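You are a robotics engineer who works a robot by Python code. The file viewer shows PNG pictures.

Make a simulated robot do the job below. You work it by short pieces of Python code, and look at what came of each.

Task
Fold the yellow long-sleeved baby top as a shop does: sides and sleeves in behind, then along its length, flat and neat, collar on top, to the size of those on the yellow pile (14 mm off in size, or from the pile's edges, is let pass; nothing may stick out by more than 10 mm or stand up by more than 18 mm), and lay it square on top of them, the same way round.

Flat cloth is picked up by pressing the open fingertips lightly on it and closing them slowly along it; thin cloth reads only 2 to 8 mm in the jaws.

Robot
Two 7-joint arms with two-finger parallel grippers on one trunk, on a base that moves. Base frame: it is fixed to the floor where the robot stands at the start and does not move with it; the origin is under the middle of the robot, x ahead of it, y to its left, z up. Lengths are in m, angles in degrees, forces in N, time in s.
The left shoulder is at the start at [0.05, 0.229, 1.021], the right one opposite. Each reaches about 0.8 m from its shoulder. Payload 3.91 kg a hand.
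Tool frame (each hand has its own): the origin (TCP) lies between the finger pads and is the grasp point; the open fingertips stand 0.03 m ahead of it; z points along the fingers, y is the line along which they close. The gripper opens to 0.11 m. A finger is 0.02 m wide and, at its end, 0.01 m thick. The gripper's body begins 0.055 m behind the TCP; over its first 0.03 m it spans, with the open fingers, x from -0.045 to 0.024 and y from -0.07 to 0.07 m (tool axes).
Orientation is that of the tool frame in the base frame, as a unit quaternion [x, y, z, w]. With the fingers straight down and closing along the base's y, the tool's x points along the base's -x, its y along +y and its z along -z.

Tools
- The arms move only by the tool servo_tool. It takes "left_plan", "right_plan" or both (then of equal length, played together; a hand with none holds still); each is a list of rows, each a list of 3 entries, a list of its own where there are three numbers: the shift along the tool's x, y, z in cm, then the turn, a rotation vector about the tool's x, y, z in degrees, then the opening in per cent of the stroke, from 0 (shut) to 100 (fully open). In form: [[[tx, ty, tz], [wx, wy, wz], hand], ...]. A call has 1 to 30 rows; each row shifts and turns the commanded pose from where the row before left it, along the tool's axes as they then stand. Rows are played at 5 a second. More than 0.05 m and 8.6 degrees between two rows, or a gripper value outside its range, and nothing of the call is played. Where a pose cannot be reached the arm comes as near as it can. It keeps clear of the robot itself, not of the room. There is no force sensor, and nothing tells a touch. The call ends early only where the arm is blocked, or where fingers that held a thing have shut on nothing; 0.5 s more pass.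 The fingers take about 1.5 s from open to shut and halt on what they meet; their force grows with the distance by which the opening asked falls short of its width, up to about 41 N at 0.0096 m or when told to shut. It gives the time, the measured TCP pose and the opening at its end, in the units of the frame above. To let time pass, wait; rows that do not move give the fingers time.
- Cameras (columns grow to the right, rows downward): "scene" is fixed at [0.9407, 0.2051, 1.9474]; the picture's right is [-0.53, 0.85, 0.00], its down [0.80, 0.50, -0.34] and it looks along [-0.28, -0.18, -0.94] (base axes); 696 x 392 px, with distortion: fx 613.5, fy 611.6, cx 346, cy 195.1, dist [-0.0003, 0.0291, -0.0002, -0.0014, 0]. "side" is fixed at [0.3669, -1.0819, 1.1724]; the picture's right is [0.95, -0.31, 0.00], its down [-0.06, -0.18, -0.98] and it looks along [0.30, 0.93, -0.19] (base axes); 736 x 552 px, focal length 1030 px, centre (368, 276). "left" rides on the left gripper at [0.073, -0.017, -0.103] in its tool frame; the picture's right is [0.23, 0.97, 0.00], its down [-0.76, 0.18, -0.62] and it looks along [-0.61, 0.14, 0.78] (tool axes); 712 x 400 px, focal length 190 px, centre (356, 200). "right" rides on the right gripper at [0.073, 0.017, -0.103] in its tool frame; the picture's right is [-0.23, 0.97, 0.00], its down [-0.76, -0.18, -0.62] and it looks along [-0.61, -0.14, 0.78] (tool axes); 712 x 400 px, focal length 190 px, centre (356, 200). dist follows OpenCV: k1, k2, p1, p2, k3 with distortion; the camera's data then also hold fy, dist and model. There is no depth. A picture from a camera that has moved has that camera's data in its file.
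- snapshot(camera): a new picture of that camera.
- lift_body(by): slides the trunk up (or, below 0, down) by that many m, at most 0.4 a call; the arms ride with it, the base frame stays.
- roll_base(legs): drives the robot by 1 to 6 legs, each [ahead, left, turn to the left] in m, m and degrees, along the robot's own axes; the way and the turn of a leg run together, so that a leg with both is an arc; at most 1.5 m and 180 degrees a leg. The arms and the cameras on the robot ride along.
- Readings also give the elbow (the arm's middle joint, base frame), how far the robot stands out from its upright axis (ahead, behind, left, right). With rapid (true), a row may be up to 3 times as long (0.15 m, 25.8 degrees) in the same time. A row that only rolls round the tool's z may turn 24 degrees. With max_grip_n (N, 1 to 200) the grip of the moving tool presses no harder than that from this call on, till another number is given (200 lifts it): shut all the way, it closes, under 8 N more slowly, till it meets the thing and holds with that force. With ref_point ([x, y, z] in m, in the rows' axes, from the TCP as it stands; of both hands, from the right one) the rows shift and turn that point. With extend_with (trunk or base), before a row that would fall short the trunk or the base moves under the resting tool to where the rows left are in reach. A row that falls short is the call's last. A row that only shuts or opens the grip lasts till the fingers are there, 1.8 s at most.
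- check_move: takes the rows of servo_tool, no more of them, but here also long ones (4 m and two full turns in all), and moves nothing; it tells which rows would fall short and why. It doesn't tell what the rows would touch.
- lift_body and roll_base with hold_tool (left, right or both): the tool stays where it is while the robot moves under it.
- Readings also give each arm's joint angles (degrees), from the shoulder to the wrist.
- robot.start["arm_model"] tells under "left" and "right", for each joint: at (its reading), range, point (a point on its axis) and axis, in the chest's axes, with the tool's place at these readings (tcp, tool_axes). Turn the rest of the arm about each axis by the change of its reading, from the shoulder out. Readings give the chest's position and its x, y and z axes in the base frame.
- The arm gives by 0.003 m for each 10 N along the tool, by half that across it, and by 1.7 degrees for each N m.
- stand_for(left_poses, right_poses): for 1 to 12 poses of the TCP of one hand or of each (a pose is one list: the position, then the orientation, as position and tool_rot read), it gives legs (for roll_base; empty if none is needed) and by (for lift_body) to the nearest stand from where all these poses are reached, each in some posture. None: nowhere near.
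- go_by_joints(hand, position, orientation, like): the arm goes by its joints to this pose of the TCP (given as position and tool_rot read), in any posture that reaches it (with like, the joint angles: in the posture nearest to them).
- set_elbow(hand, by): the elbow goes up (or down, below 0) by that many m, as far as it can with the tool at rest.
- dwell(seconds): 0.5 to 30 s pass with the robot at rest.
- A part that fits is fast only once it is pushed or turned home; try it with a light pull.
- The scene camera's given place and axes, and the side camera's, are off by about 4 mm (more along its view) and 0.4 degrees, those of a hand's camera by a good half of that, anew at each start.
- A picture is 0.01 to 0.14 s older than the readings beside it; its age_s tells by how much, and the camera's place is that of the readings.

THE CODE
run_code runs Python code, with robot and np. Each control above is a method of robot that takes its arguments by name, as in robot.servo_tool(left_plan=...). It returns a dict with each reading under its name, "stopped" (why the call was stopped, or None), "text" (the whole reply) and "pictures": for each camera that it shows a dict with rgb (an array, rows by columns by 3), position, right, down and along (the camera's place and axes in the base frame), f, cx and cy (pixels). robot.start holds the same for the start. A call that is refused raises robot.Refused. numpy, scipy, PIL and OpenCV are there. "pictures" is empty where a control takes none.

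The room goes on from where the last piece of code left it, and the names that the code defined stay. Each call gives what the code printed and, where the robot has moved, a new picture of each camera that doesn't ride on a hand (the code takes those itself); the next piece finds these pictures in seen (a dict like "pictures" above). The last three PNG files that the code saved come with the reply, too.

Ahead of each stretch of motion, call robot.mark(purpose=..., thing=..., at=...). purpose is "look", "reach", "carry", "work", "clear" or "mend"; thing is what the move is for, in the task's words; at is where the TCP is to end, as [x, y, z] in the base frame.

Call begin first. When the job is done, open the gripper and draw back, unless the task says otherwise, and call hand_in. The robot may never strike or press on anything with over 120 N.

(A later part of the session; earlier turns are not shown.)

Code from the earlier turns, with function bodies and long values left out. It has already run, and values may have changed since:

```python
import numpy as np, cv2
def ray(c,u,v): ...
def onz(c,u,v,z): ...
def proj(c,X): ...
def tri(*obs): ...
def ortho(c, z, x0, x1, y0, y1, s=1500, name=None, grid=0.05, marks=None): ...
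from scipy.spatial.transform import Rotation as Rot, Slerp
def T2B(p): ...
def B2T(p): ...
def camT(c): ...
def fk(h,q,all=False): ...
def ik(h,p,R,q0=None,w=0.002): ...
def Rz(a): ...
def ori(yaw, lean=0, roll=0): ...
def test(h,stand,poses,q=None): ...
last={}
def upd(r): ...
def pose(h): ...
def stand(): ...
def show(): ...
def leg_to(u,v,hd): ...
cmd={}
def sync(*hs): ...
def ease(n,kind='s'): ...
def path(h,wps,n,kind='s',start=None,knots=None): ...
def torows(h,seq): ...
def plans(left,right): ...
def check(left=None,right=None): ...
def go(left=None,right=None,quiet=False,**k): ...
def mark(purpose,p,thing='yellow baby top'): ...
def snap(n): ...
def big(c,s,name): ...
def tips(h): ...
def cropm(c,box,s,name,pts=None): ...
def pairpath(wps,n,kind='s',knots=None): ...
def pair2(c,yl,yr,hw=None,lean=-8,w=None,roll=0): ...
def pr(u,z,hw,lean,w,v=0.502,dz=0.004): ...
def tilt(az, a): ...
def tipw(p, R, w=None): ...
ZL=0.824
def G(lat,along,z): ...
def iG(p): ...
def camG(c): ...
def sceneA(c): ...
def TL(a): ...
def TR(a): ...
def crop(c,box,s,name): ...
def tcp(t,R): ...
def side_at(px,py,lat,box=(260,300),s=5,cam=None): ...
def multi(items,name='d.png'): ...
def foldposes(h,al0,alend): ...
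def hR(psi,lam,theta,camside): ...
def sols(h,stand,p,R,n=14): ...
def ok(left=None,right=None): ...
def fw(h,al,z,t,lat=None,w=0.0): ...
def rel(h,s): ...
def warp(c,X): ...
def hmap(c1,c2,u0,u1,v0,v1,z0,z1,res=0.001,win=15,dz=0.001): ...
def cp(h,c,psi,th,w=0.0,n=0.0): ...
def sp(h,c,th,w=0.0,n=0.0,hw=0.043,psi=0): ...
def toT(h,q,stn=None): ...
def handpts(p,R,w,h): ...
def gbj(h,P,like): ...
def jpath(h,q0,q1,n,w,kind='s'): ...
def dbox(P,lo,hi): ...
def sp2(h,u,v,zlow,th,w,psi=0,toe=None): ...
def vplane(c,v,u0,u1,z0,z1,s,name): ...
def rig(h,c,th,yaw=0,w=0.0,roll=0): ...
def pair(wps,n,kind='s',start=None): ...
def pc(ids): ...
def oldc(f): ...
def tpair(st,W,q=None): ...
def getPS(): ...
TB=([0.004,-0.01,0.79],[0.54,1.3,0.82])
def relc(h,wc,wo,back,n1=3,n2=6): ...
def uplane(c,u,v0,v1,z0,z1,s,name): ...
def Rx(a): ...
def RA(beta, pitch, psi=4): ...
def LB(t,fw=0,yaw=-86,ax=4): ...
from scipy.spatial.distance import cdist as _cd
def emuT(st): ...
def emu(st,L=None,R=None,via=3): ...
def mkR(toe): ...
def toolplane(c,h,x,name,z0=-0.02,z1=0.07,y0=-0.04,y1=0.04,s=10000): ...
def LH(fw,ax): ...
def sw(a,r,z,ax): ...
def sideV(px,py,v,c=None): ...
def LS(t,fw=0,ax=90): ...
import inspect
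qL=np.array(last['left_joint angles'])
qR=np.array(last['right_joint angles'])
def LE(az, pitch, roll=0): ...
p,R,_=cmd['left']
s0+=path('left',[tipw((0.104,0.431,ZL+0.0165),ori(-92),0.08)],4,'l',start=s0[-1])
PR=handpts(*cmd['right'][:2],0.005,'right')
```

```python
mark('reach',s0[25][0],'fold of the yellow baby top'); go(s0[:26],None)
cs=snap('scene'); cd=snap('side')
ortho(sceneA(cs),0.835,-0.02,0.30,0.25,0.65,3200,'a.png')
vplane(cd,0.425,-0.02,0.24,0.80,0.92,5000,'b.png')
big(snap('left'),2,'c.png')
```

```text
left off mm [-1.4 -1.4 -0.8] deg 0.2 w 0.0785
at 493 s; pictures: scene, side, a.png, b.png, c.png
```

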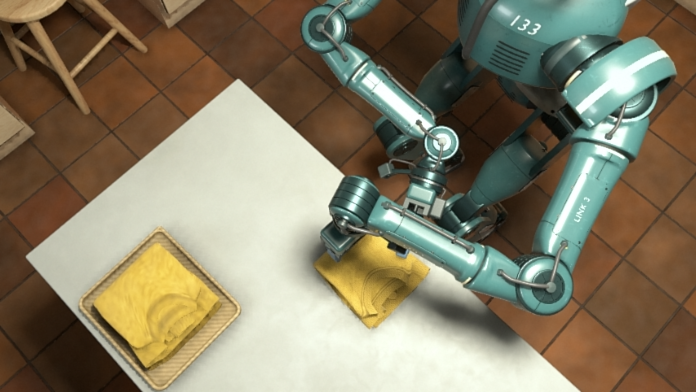

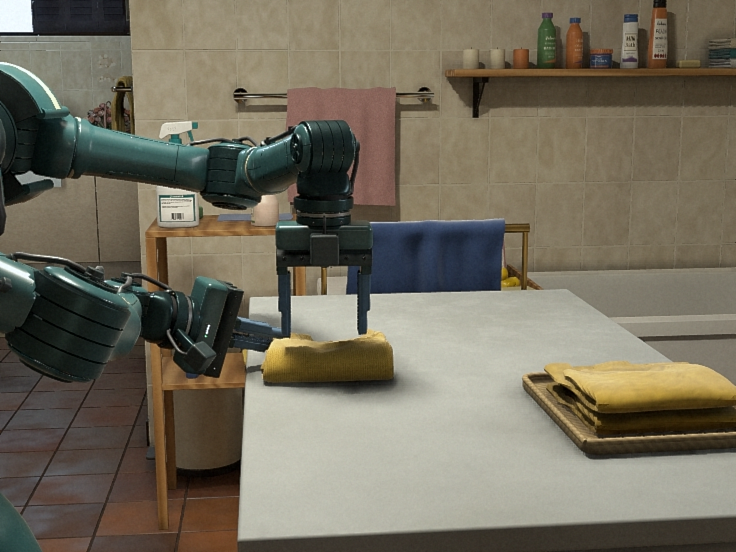

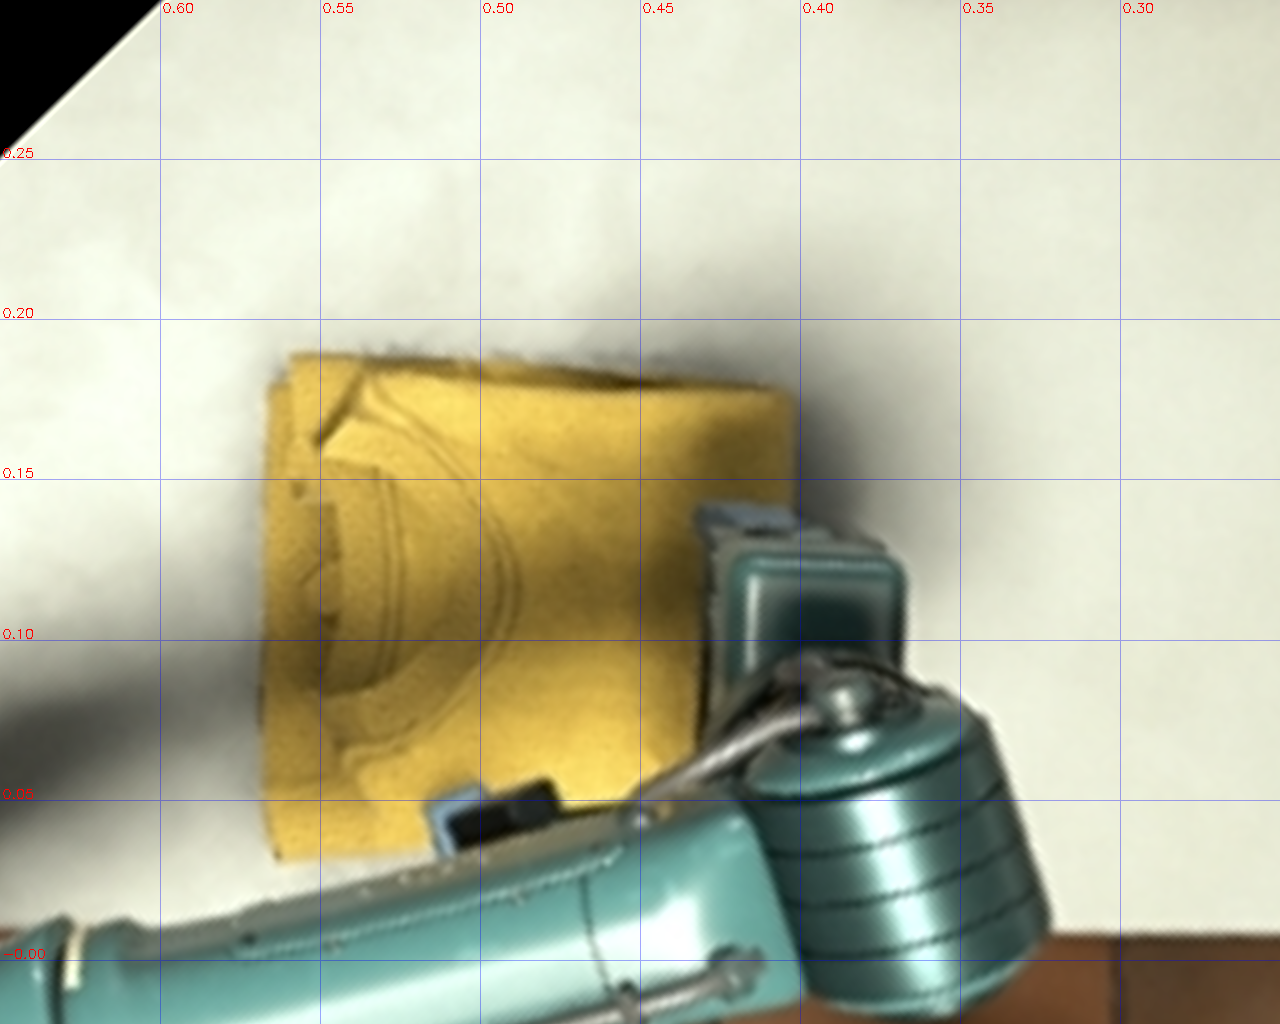

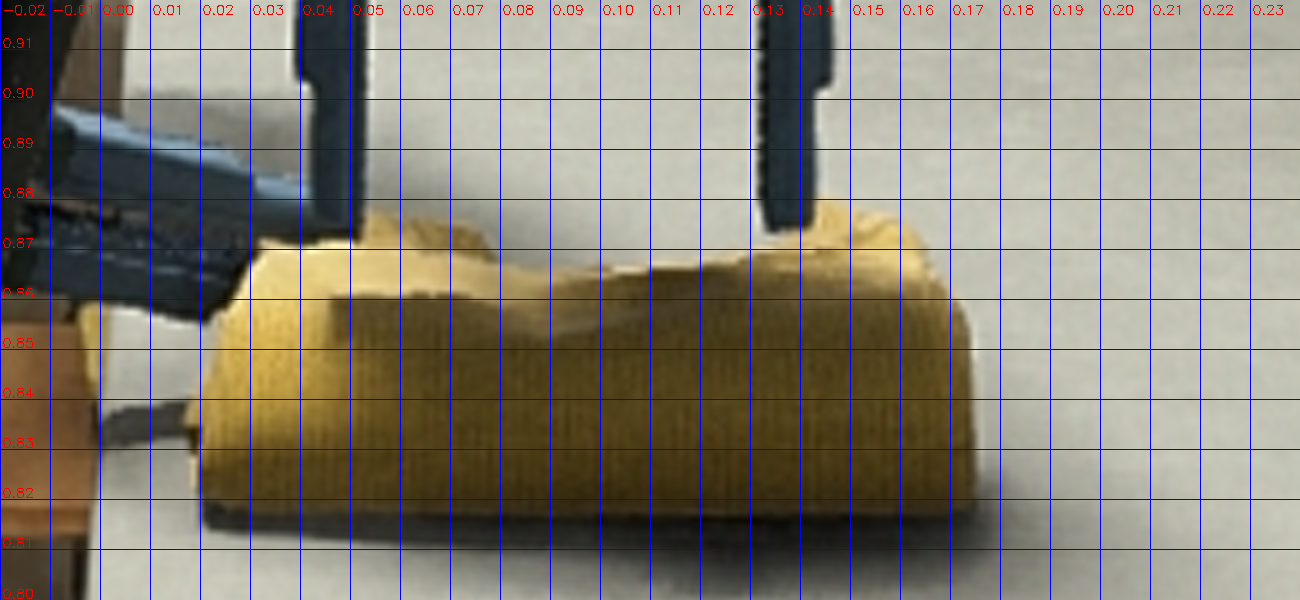

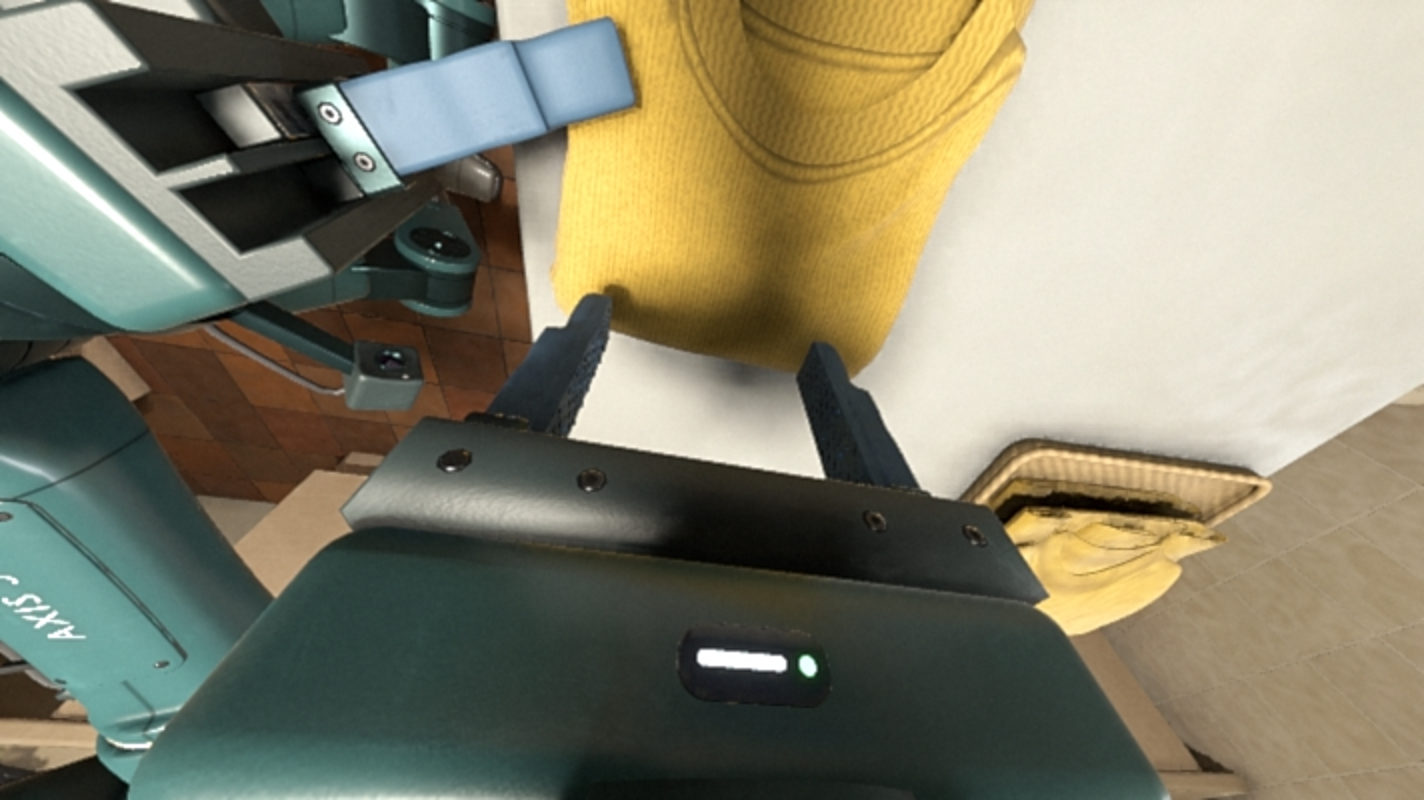

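```python
s0=path('left',[tipw((0.106,0.431,ZL+0.0150),ori(-92),0.08)],6,'s')
ok(s0,None); mark('work',s0[-1][0],'fold of the yellow baby top'); go(s0,None)
cs=snap('scene'); cd=snap('side')
ortho(sceneA(cs),0.835,-0.02,0.30,0.25,0.65,3200,'a.png')
vplane(cd,0.425,-0.02,0.24,0.80,0.92,5000,'b.png')
big(snap('right'),2,'c.png')
```

```text
left off mm [-1.4 -1.   1. ] deg 0.1 w 0.0784
at 495 s; pictures: scene, side, a.png, b.png, c.png
```

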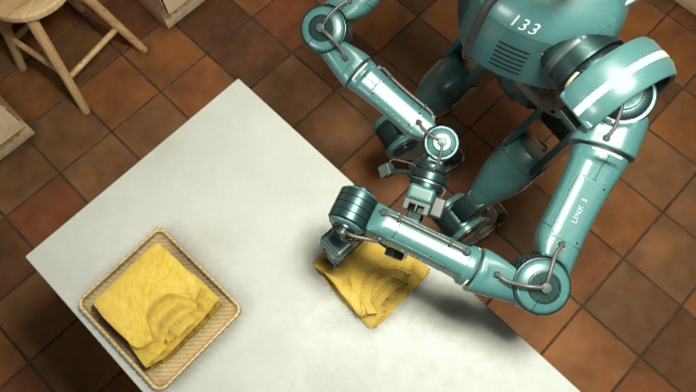

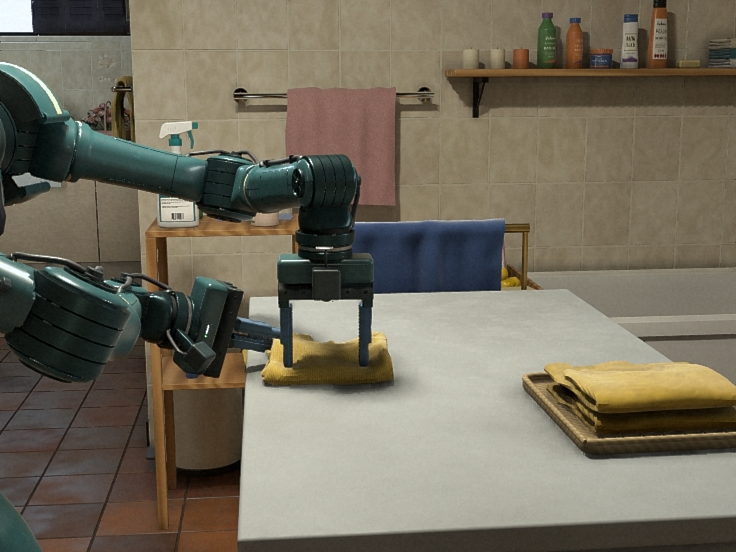

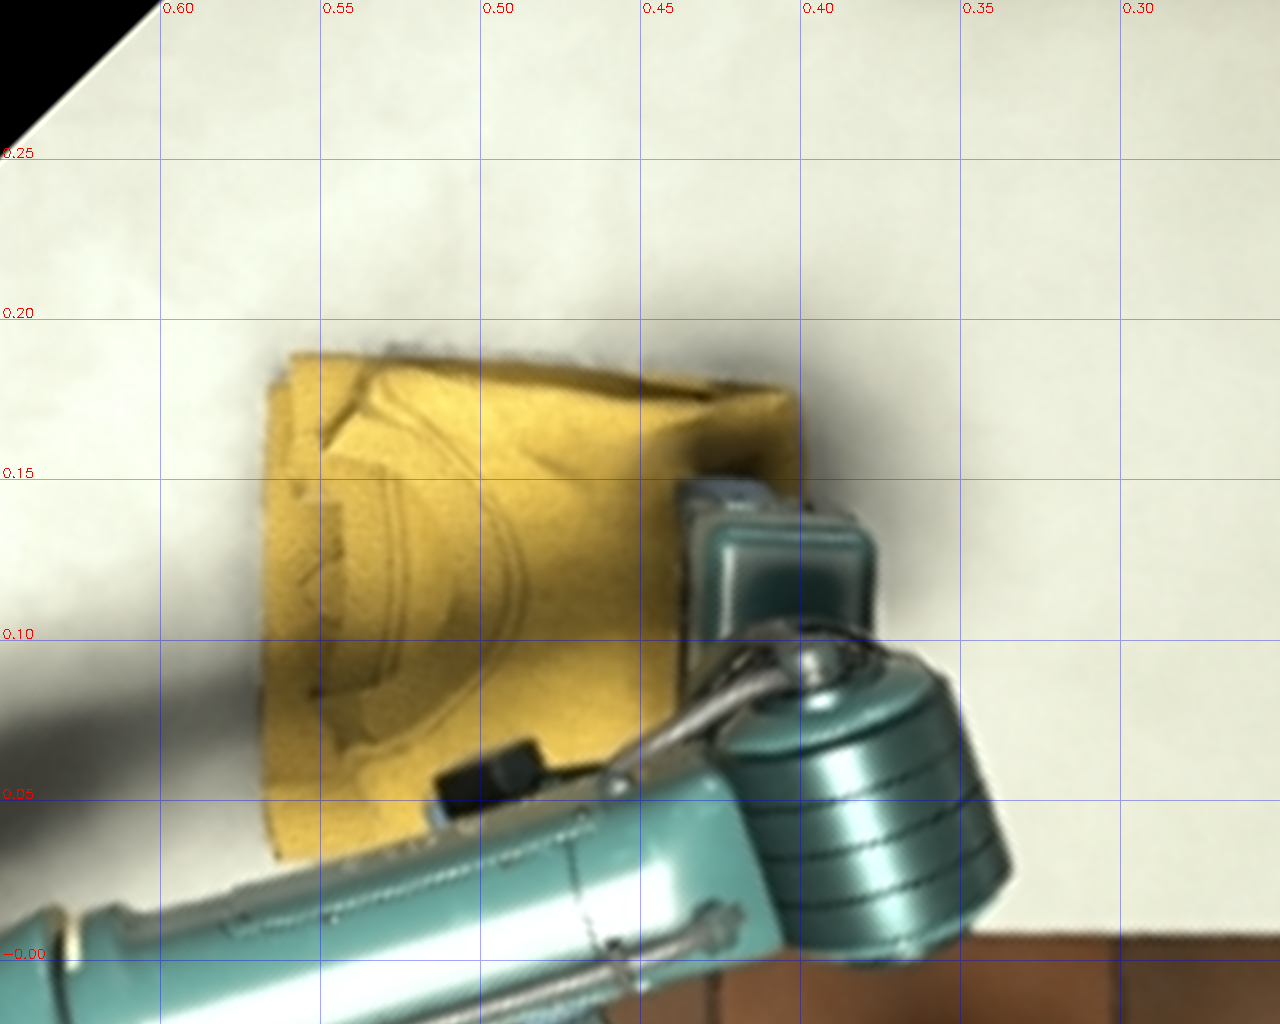

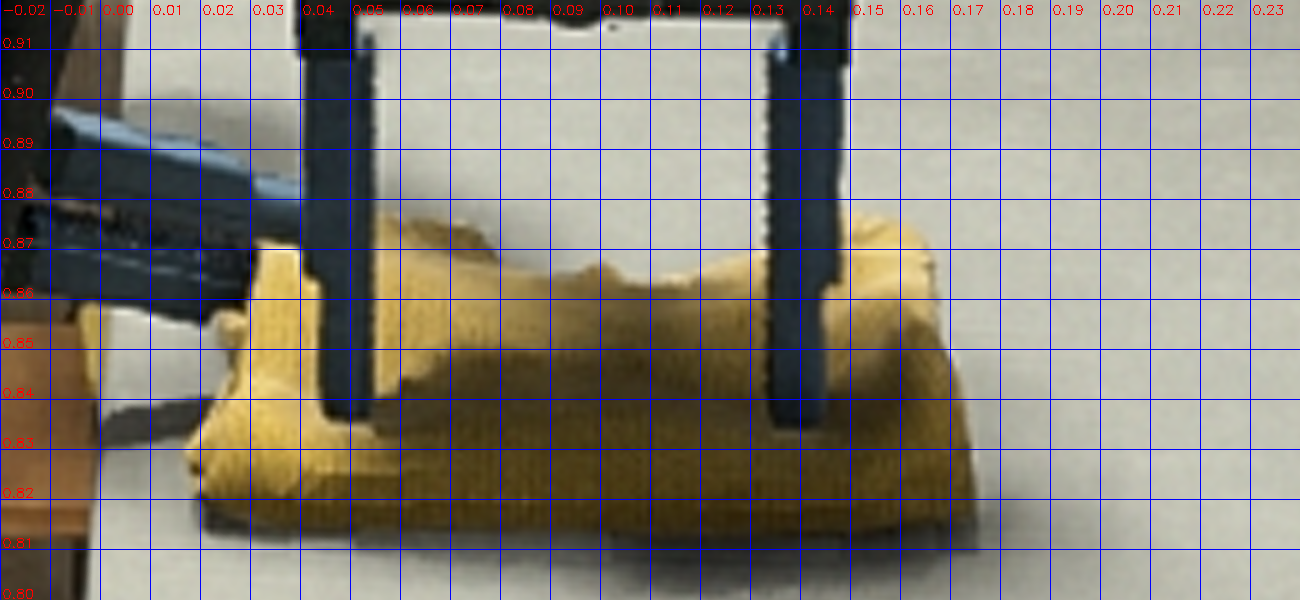

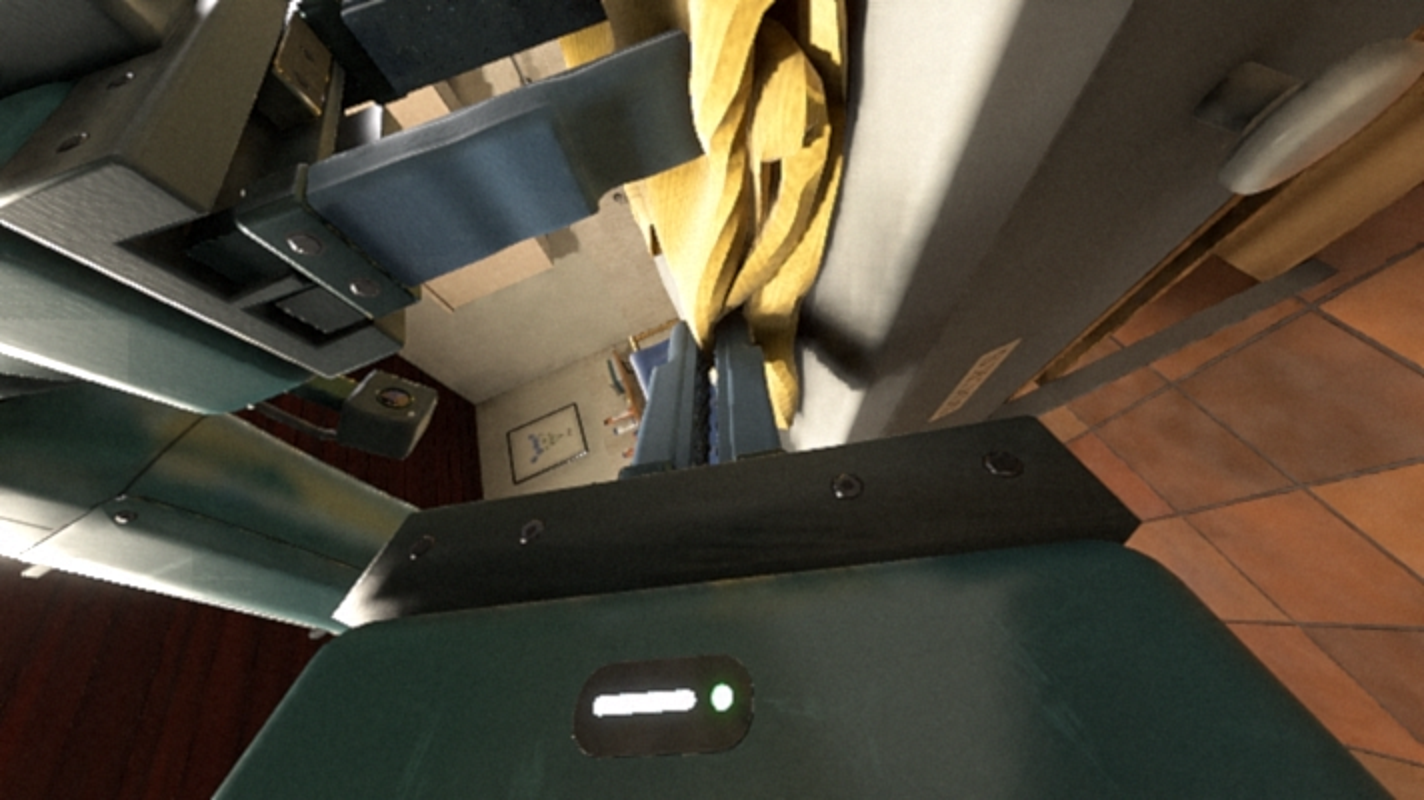

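```python
p,R,_=cmd['right']
s1=relc('right',0.005,0.024,-R[:,2]*0.034,3,5)
s1+=path('right',[tipw((-0.025,0.490,0.866),RA(2,12,18),0.045)],7,'s',start=s1[-1])
s0=[cmd['left']]*8+path('left',[tipw((0.107,0.436,ZL+0.050),ori(-92),0.08),tipw((0.112,0.468,ZL+0.066),ori(-92),0.05)],7,'s')
check(s0,s1)
print(min(dbox(handpts(*a,'right'),*TB) for a in s1),min(_cd(handpts(*a,'left'),handpts(*b,'right')).min() for a,b in zip(s0,s1)))
ok(s0,s1); mark('clear',s1[-1][0],'yellow baby top'); go(s0,s1)
cs=snap('scene'); cd=snap('side')
ortho(sceneA(cs),0.835,-0.02,0.30,0.25,0.65,3200,'a.png')
vplane(cd,0.425,-0.02,0.24,0.80,0.92,5000,'b.png')
big(snap('right'),2,'c.png')
```

```text
left_plan 15 max step cm 1.2 deg 0.0
right_plan 15 max step cm 1.0 deg 1.4
every row is in reach
0.0135923239709127 0.023050084415558742
left off mm [-1.4 -0.9 -0.9] deg 0.1 w 0.0545
right off mm [-0.2  0.  -0.3] deg 0.1 w 0.0459
at 499 s; pictures: scene, side, a.png, b.png, c.png
```

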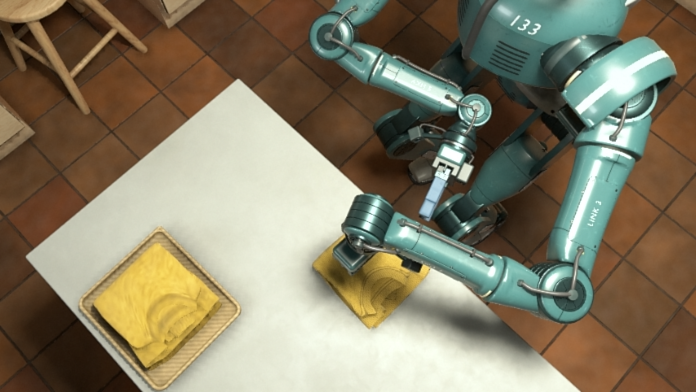

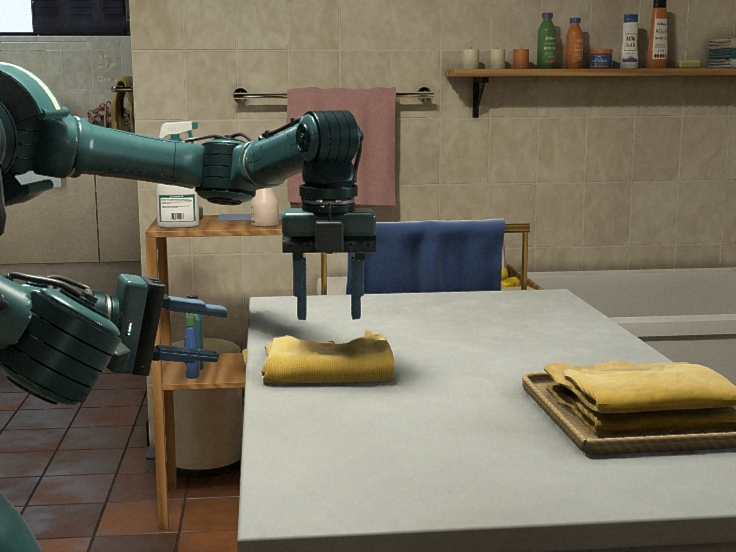

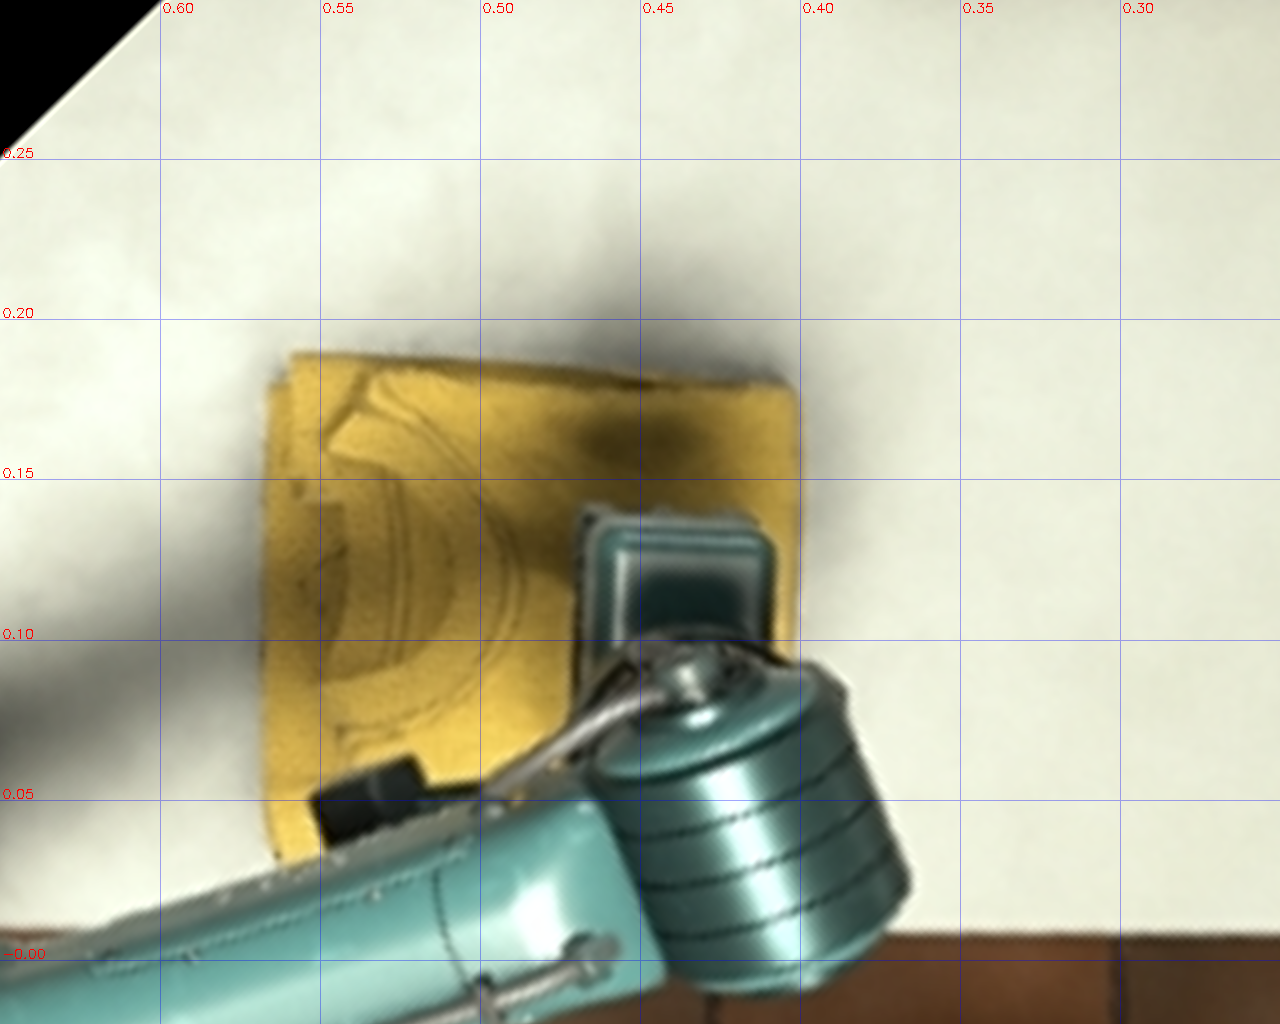

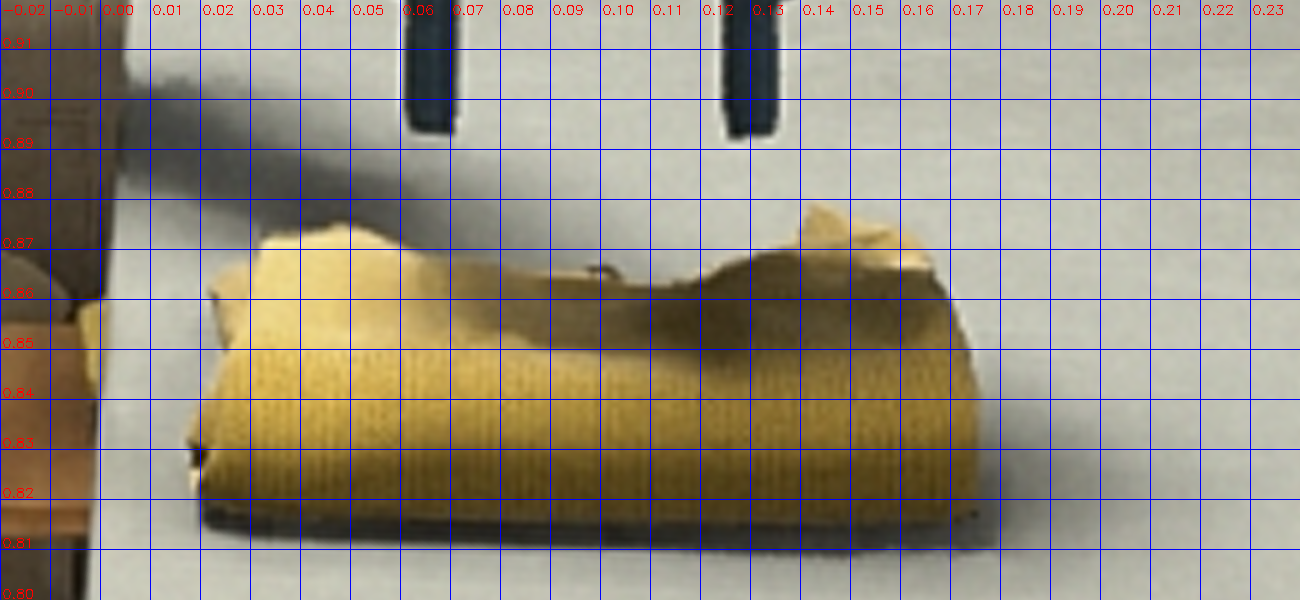

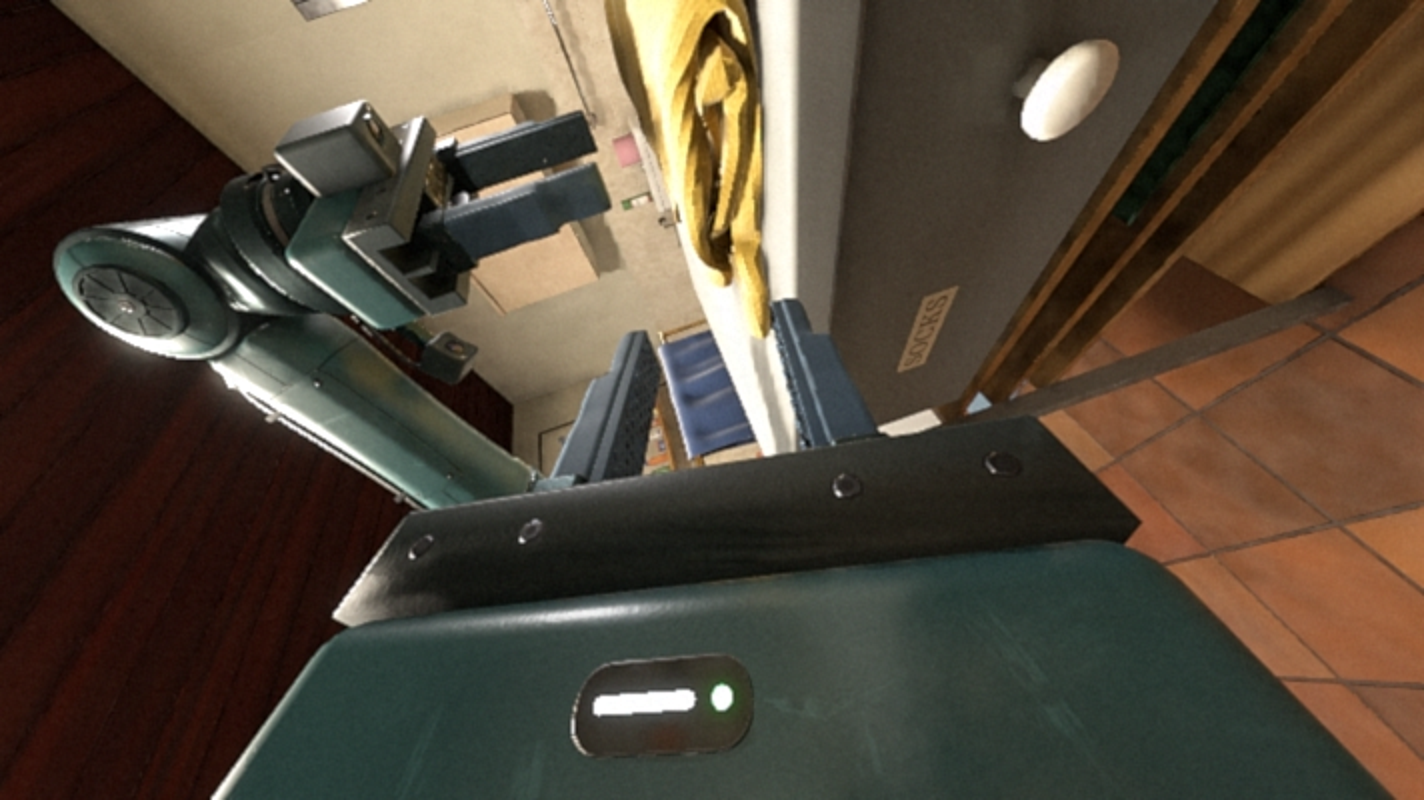

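```python
cr=snap('right')
uplane(cr,0.040,0.38,0.60,0.80,0.90,5500,'a.png')
cl=snap('left'); big(cl,2,'b.png')
crop(cd,(500,330,736,470),6,'c.png')
```

```text
at 499 s; pictures: a.png, b.png, c.png
```

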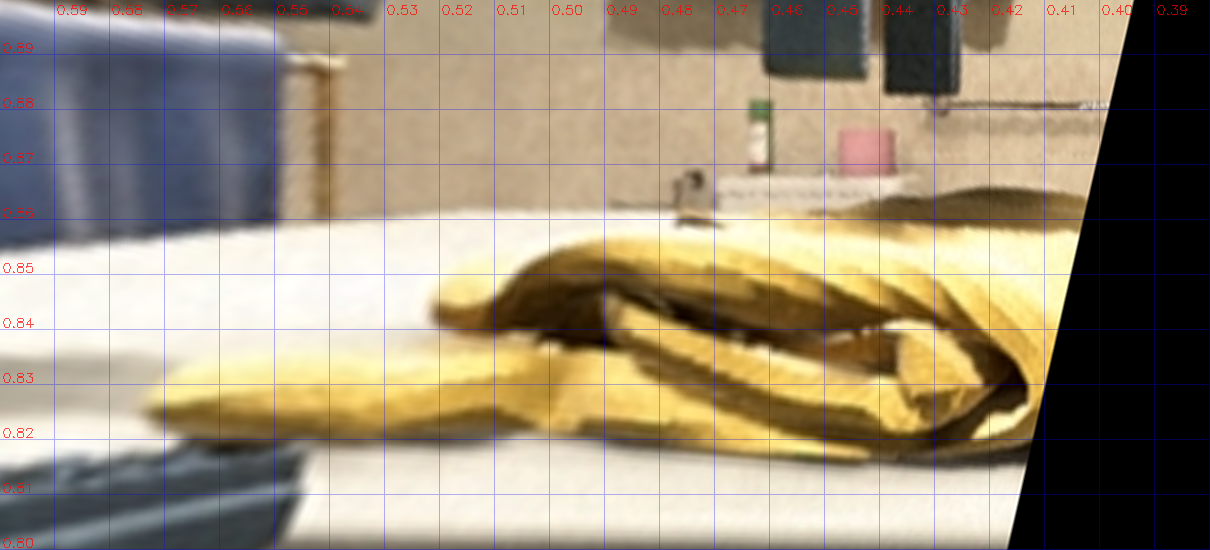

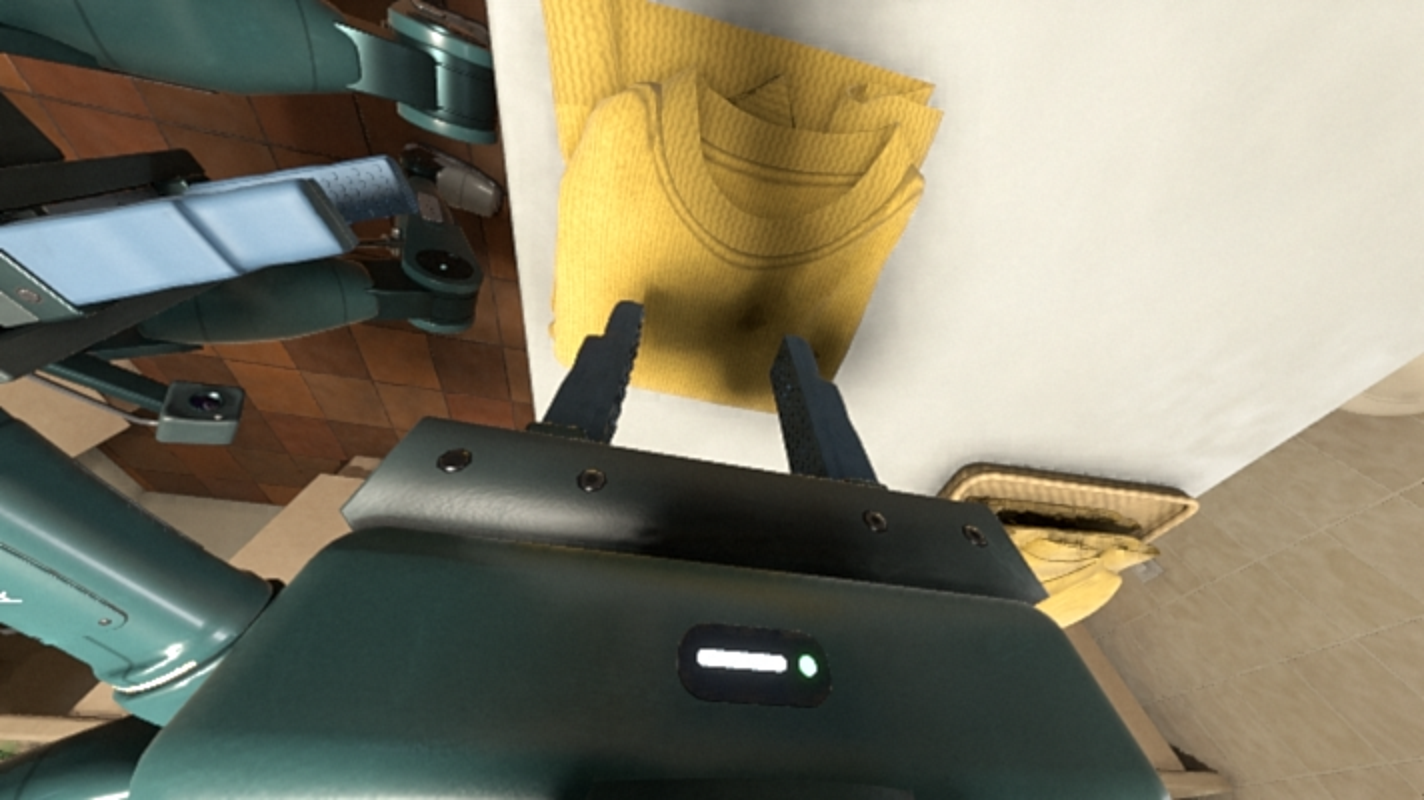

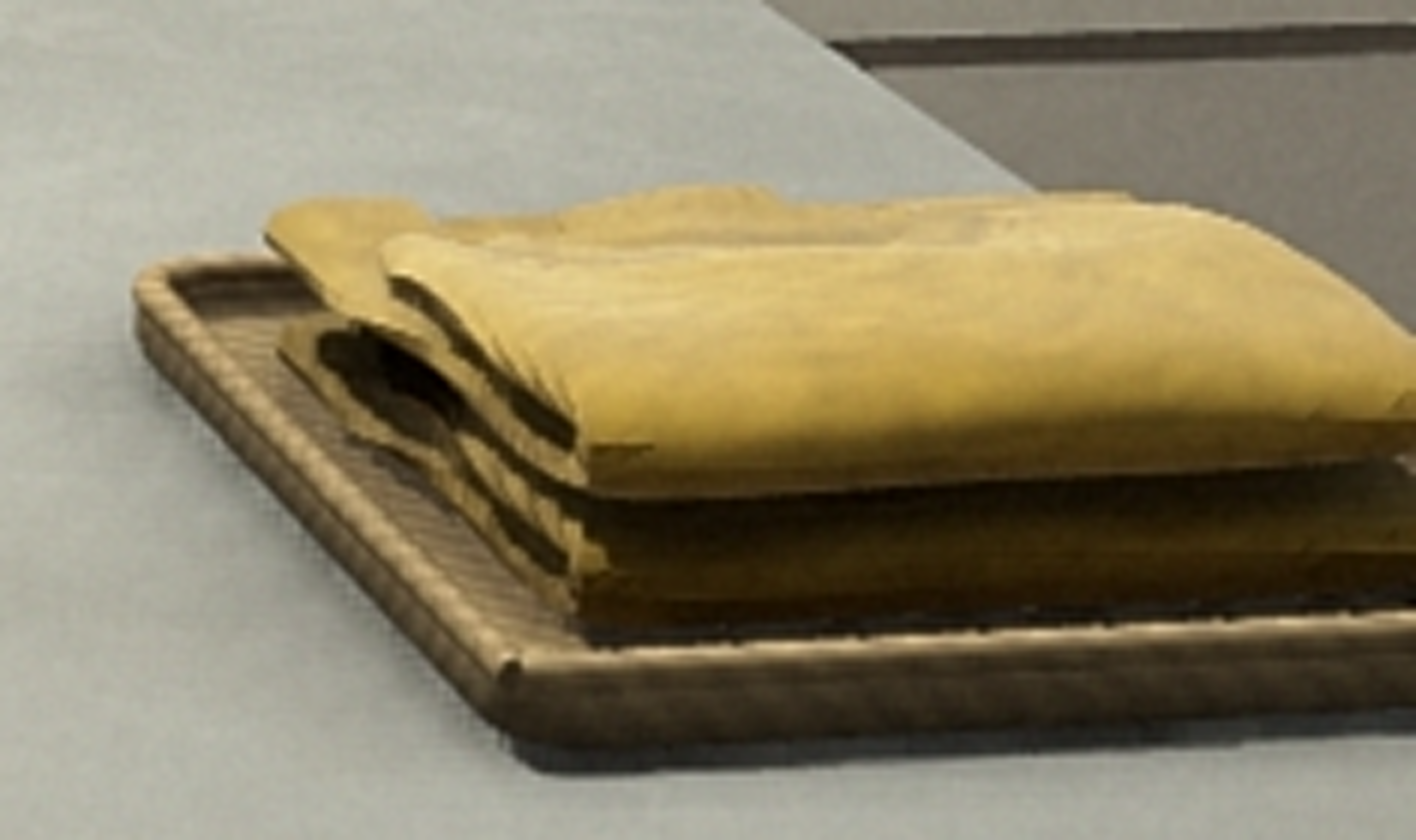

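```python
ortho(cl,0.850,-0.01,0.22,0.38,0.60,4600,'a.png',grid=0.02)
ortho(cl,0.828,-0.01,0.22,0.38,0.60,4600,'b.png',grid=0.02)
```

```text
at 499 s; pictures: a.png, b.png
```

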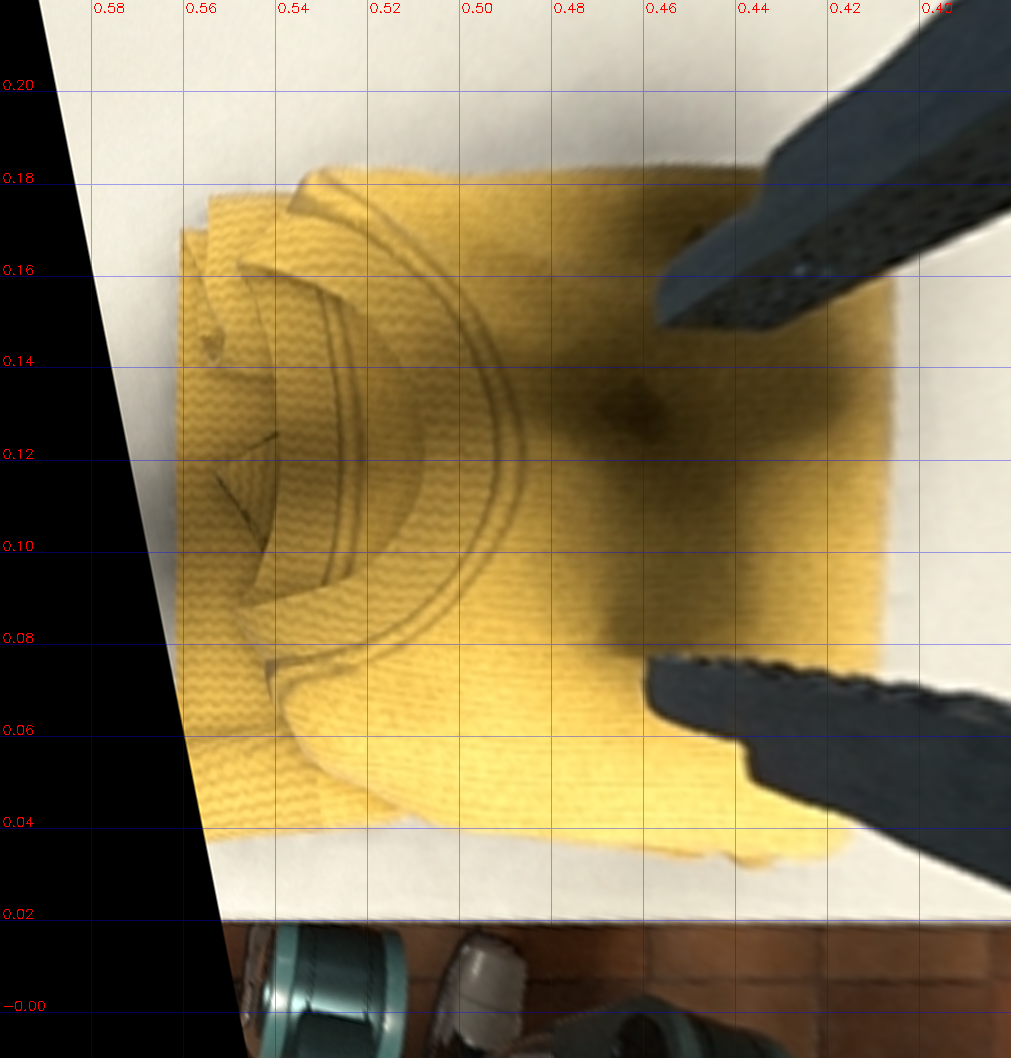

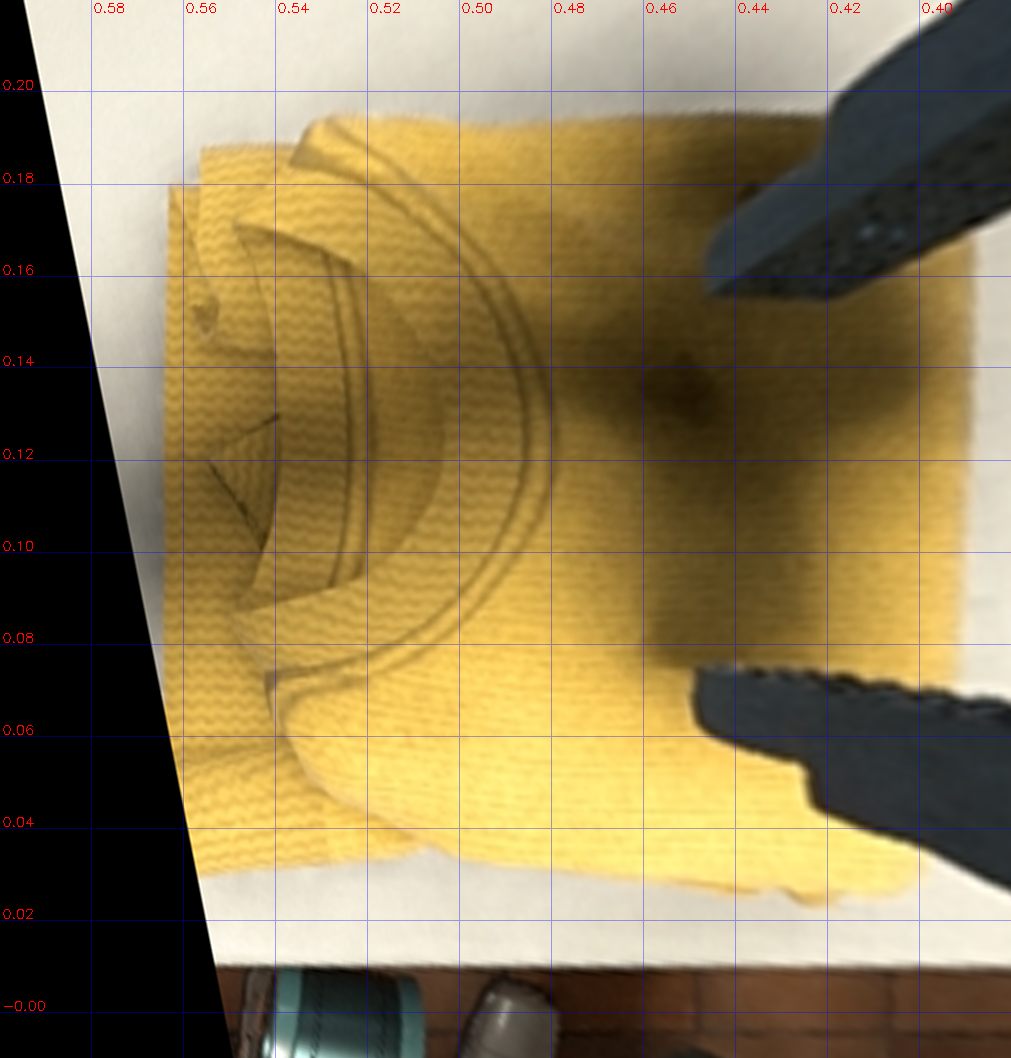

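```python
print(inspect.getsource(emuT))
def Wait(psi): return sp2('right',-0.003,0.510,0.815,0,0.064,psi=psi,toe=0)
Lp=lambda u,z,w=0.042: tipw((u,0.468,z),ori(-92),w)
for st in[(-0.47,0.58,-20),(-0.48,0.56,-20),(-0.47,0.56,-25)]:
  for psi in(0,8):
    SR_=path('right',[Wait(psi)],4,'l'); 
    SL_=path('left',[Lp(0.112,ZL+0.012),Lp(0.048,ZL+0.012)],4,'l')
    SL_+=path('left',[tipw((0.06,0.55,0.93),tilt(105,-35)@ori(-40),0.1),tipw((0.045,0.59,0.893),LE(-75,8),0.11),tipw((0.06,0.51,0.893),LE(-75,8),0.11),tipw((0.10,0.51,0.893),LE(-75,8),0.11)],12,'l',start=SL_[-1])
    SR_+=path('right',[tipw((0.0,0.51,0.885),RA(0,6,psi),0.0)],12,'l',start=SR_[-1])
    print(psi,end=' '); emu(st,SL_,SR_)
```

```text
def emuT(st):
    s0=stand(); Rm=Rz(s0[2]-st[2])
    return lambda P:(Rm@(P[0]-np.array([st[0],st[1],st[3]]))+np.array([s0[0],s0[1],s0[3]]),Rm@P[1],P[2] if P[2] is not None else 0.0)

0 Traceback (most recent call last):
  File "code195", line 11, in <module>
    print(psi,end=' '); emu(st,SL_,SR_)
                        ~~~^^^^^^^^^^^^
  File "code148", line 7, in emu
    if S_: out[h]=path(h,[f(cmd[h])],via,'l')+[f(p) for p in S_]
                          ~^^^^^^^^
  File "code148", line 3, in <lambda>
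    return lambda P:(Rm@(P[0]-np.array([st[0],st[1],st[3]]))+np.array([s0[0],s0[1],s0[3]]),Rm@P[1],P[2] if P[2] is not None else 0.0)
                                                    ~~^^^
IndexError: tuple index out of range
at 499 s; pictures: none, as the robot has not moved
```

```python
for st in[(-0.47,0.58,-20,1.105),(-0.48,0.56,-20,1.105),(-0.47,0.56,-25,1.105)]:
  for psi in(0,8):
    SR_=path('right',[Wait(psi)],4,'l'); 
    SL_=path('left',[Lp(0.112,ZL+0.012),Lp(0.048,ZL+0.012)],4,'l')
    SL_+=path('left',[tipw((0.06,0.55,0.93),tilt(105,-35)@ori(-40),0.1),tipw((0.045,0.59,0.893),LE(-75,8),0.11),tipw((0.06,0.51,0.893),LE(-75,8),0.11),tipw((0.10,0.51,0.893),LE(-75,8),0.11)],12,'l',start=SL_[-1])
    SR_+=path('right',[tipw((0.0,0.51,0.885),RA(0,6,psi),0.0)],12,'l',start=SR_[-1])
    print(psi,end=' '); emu(st,SL_,SR_)
```

```text
0 (-0.47, 0.58, -20, 1.105) every row is in reach
8 (-0.47, 0.58, -20, 1.105) every row is in reach
0 (-0.48, 0.56, -20, 1.105) every row is in reach
8 (-0.48, 0.56, -20, 1.105) every row is in reach
0 (-0.47, 0.56, -25, 1.105) every row is in reach
8 (-0.47, 0.56, -25, 1.105) every row is in reach
at 499 s; pictures: scene, side
```

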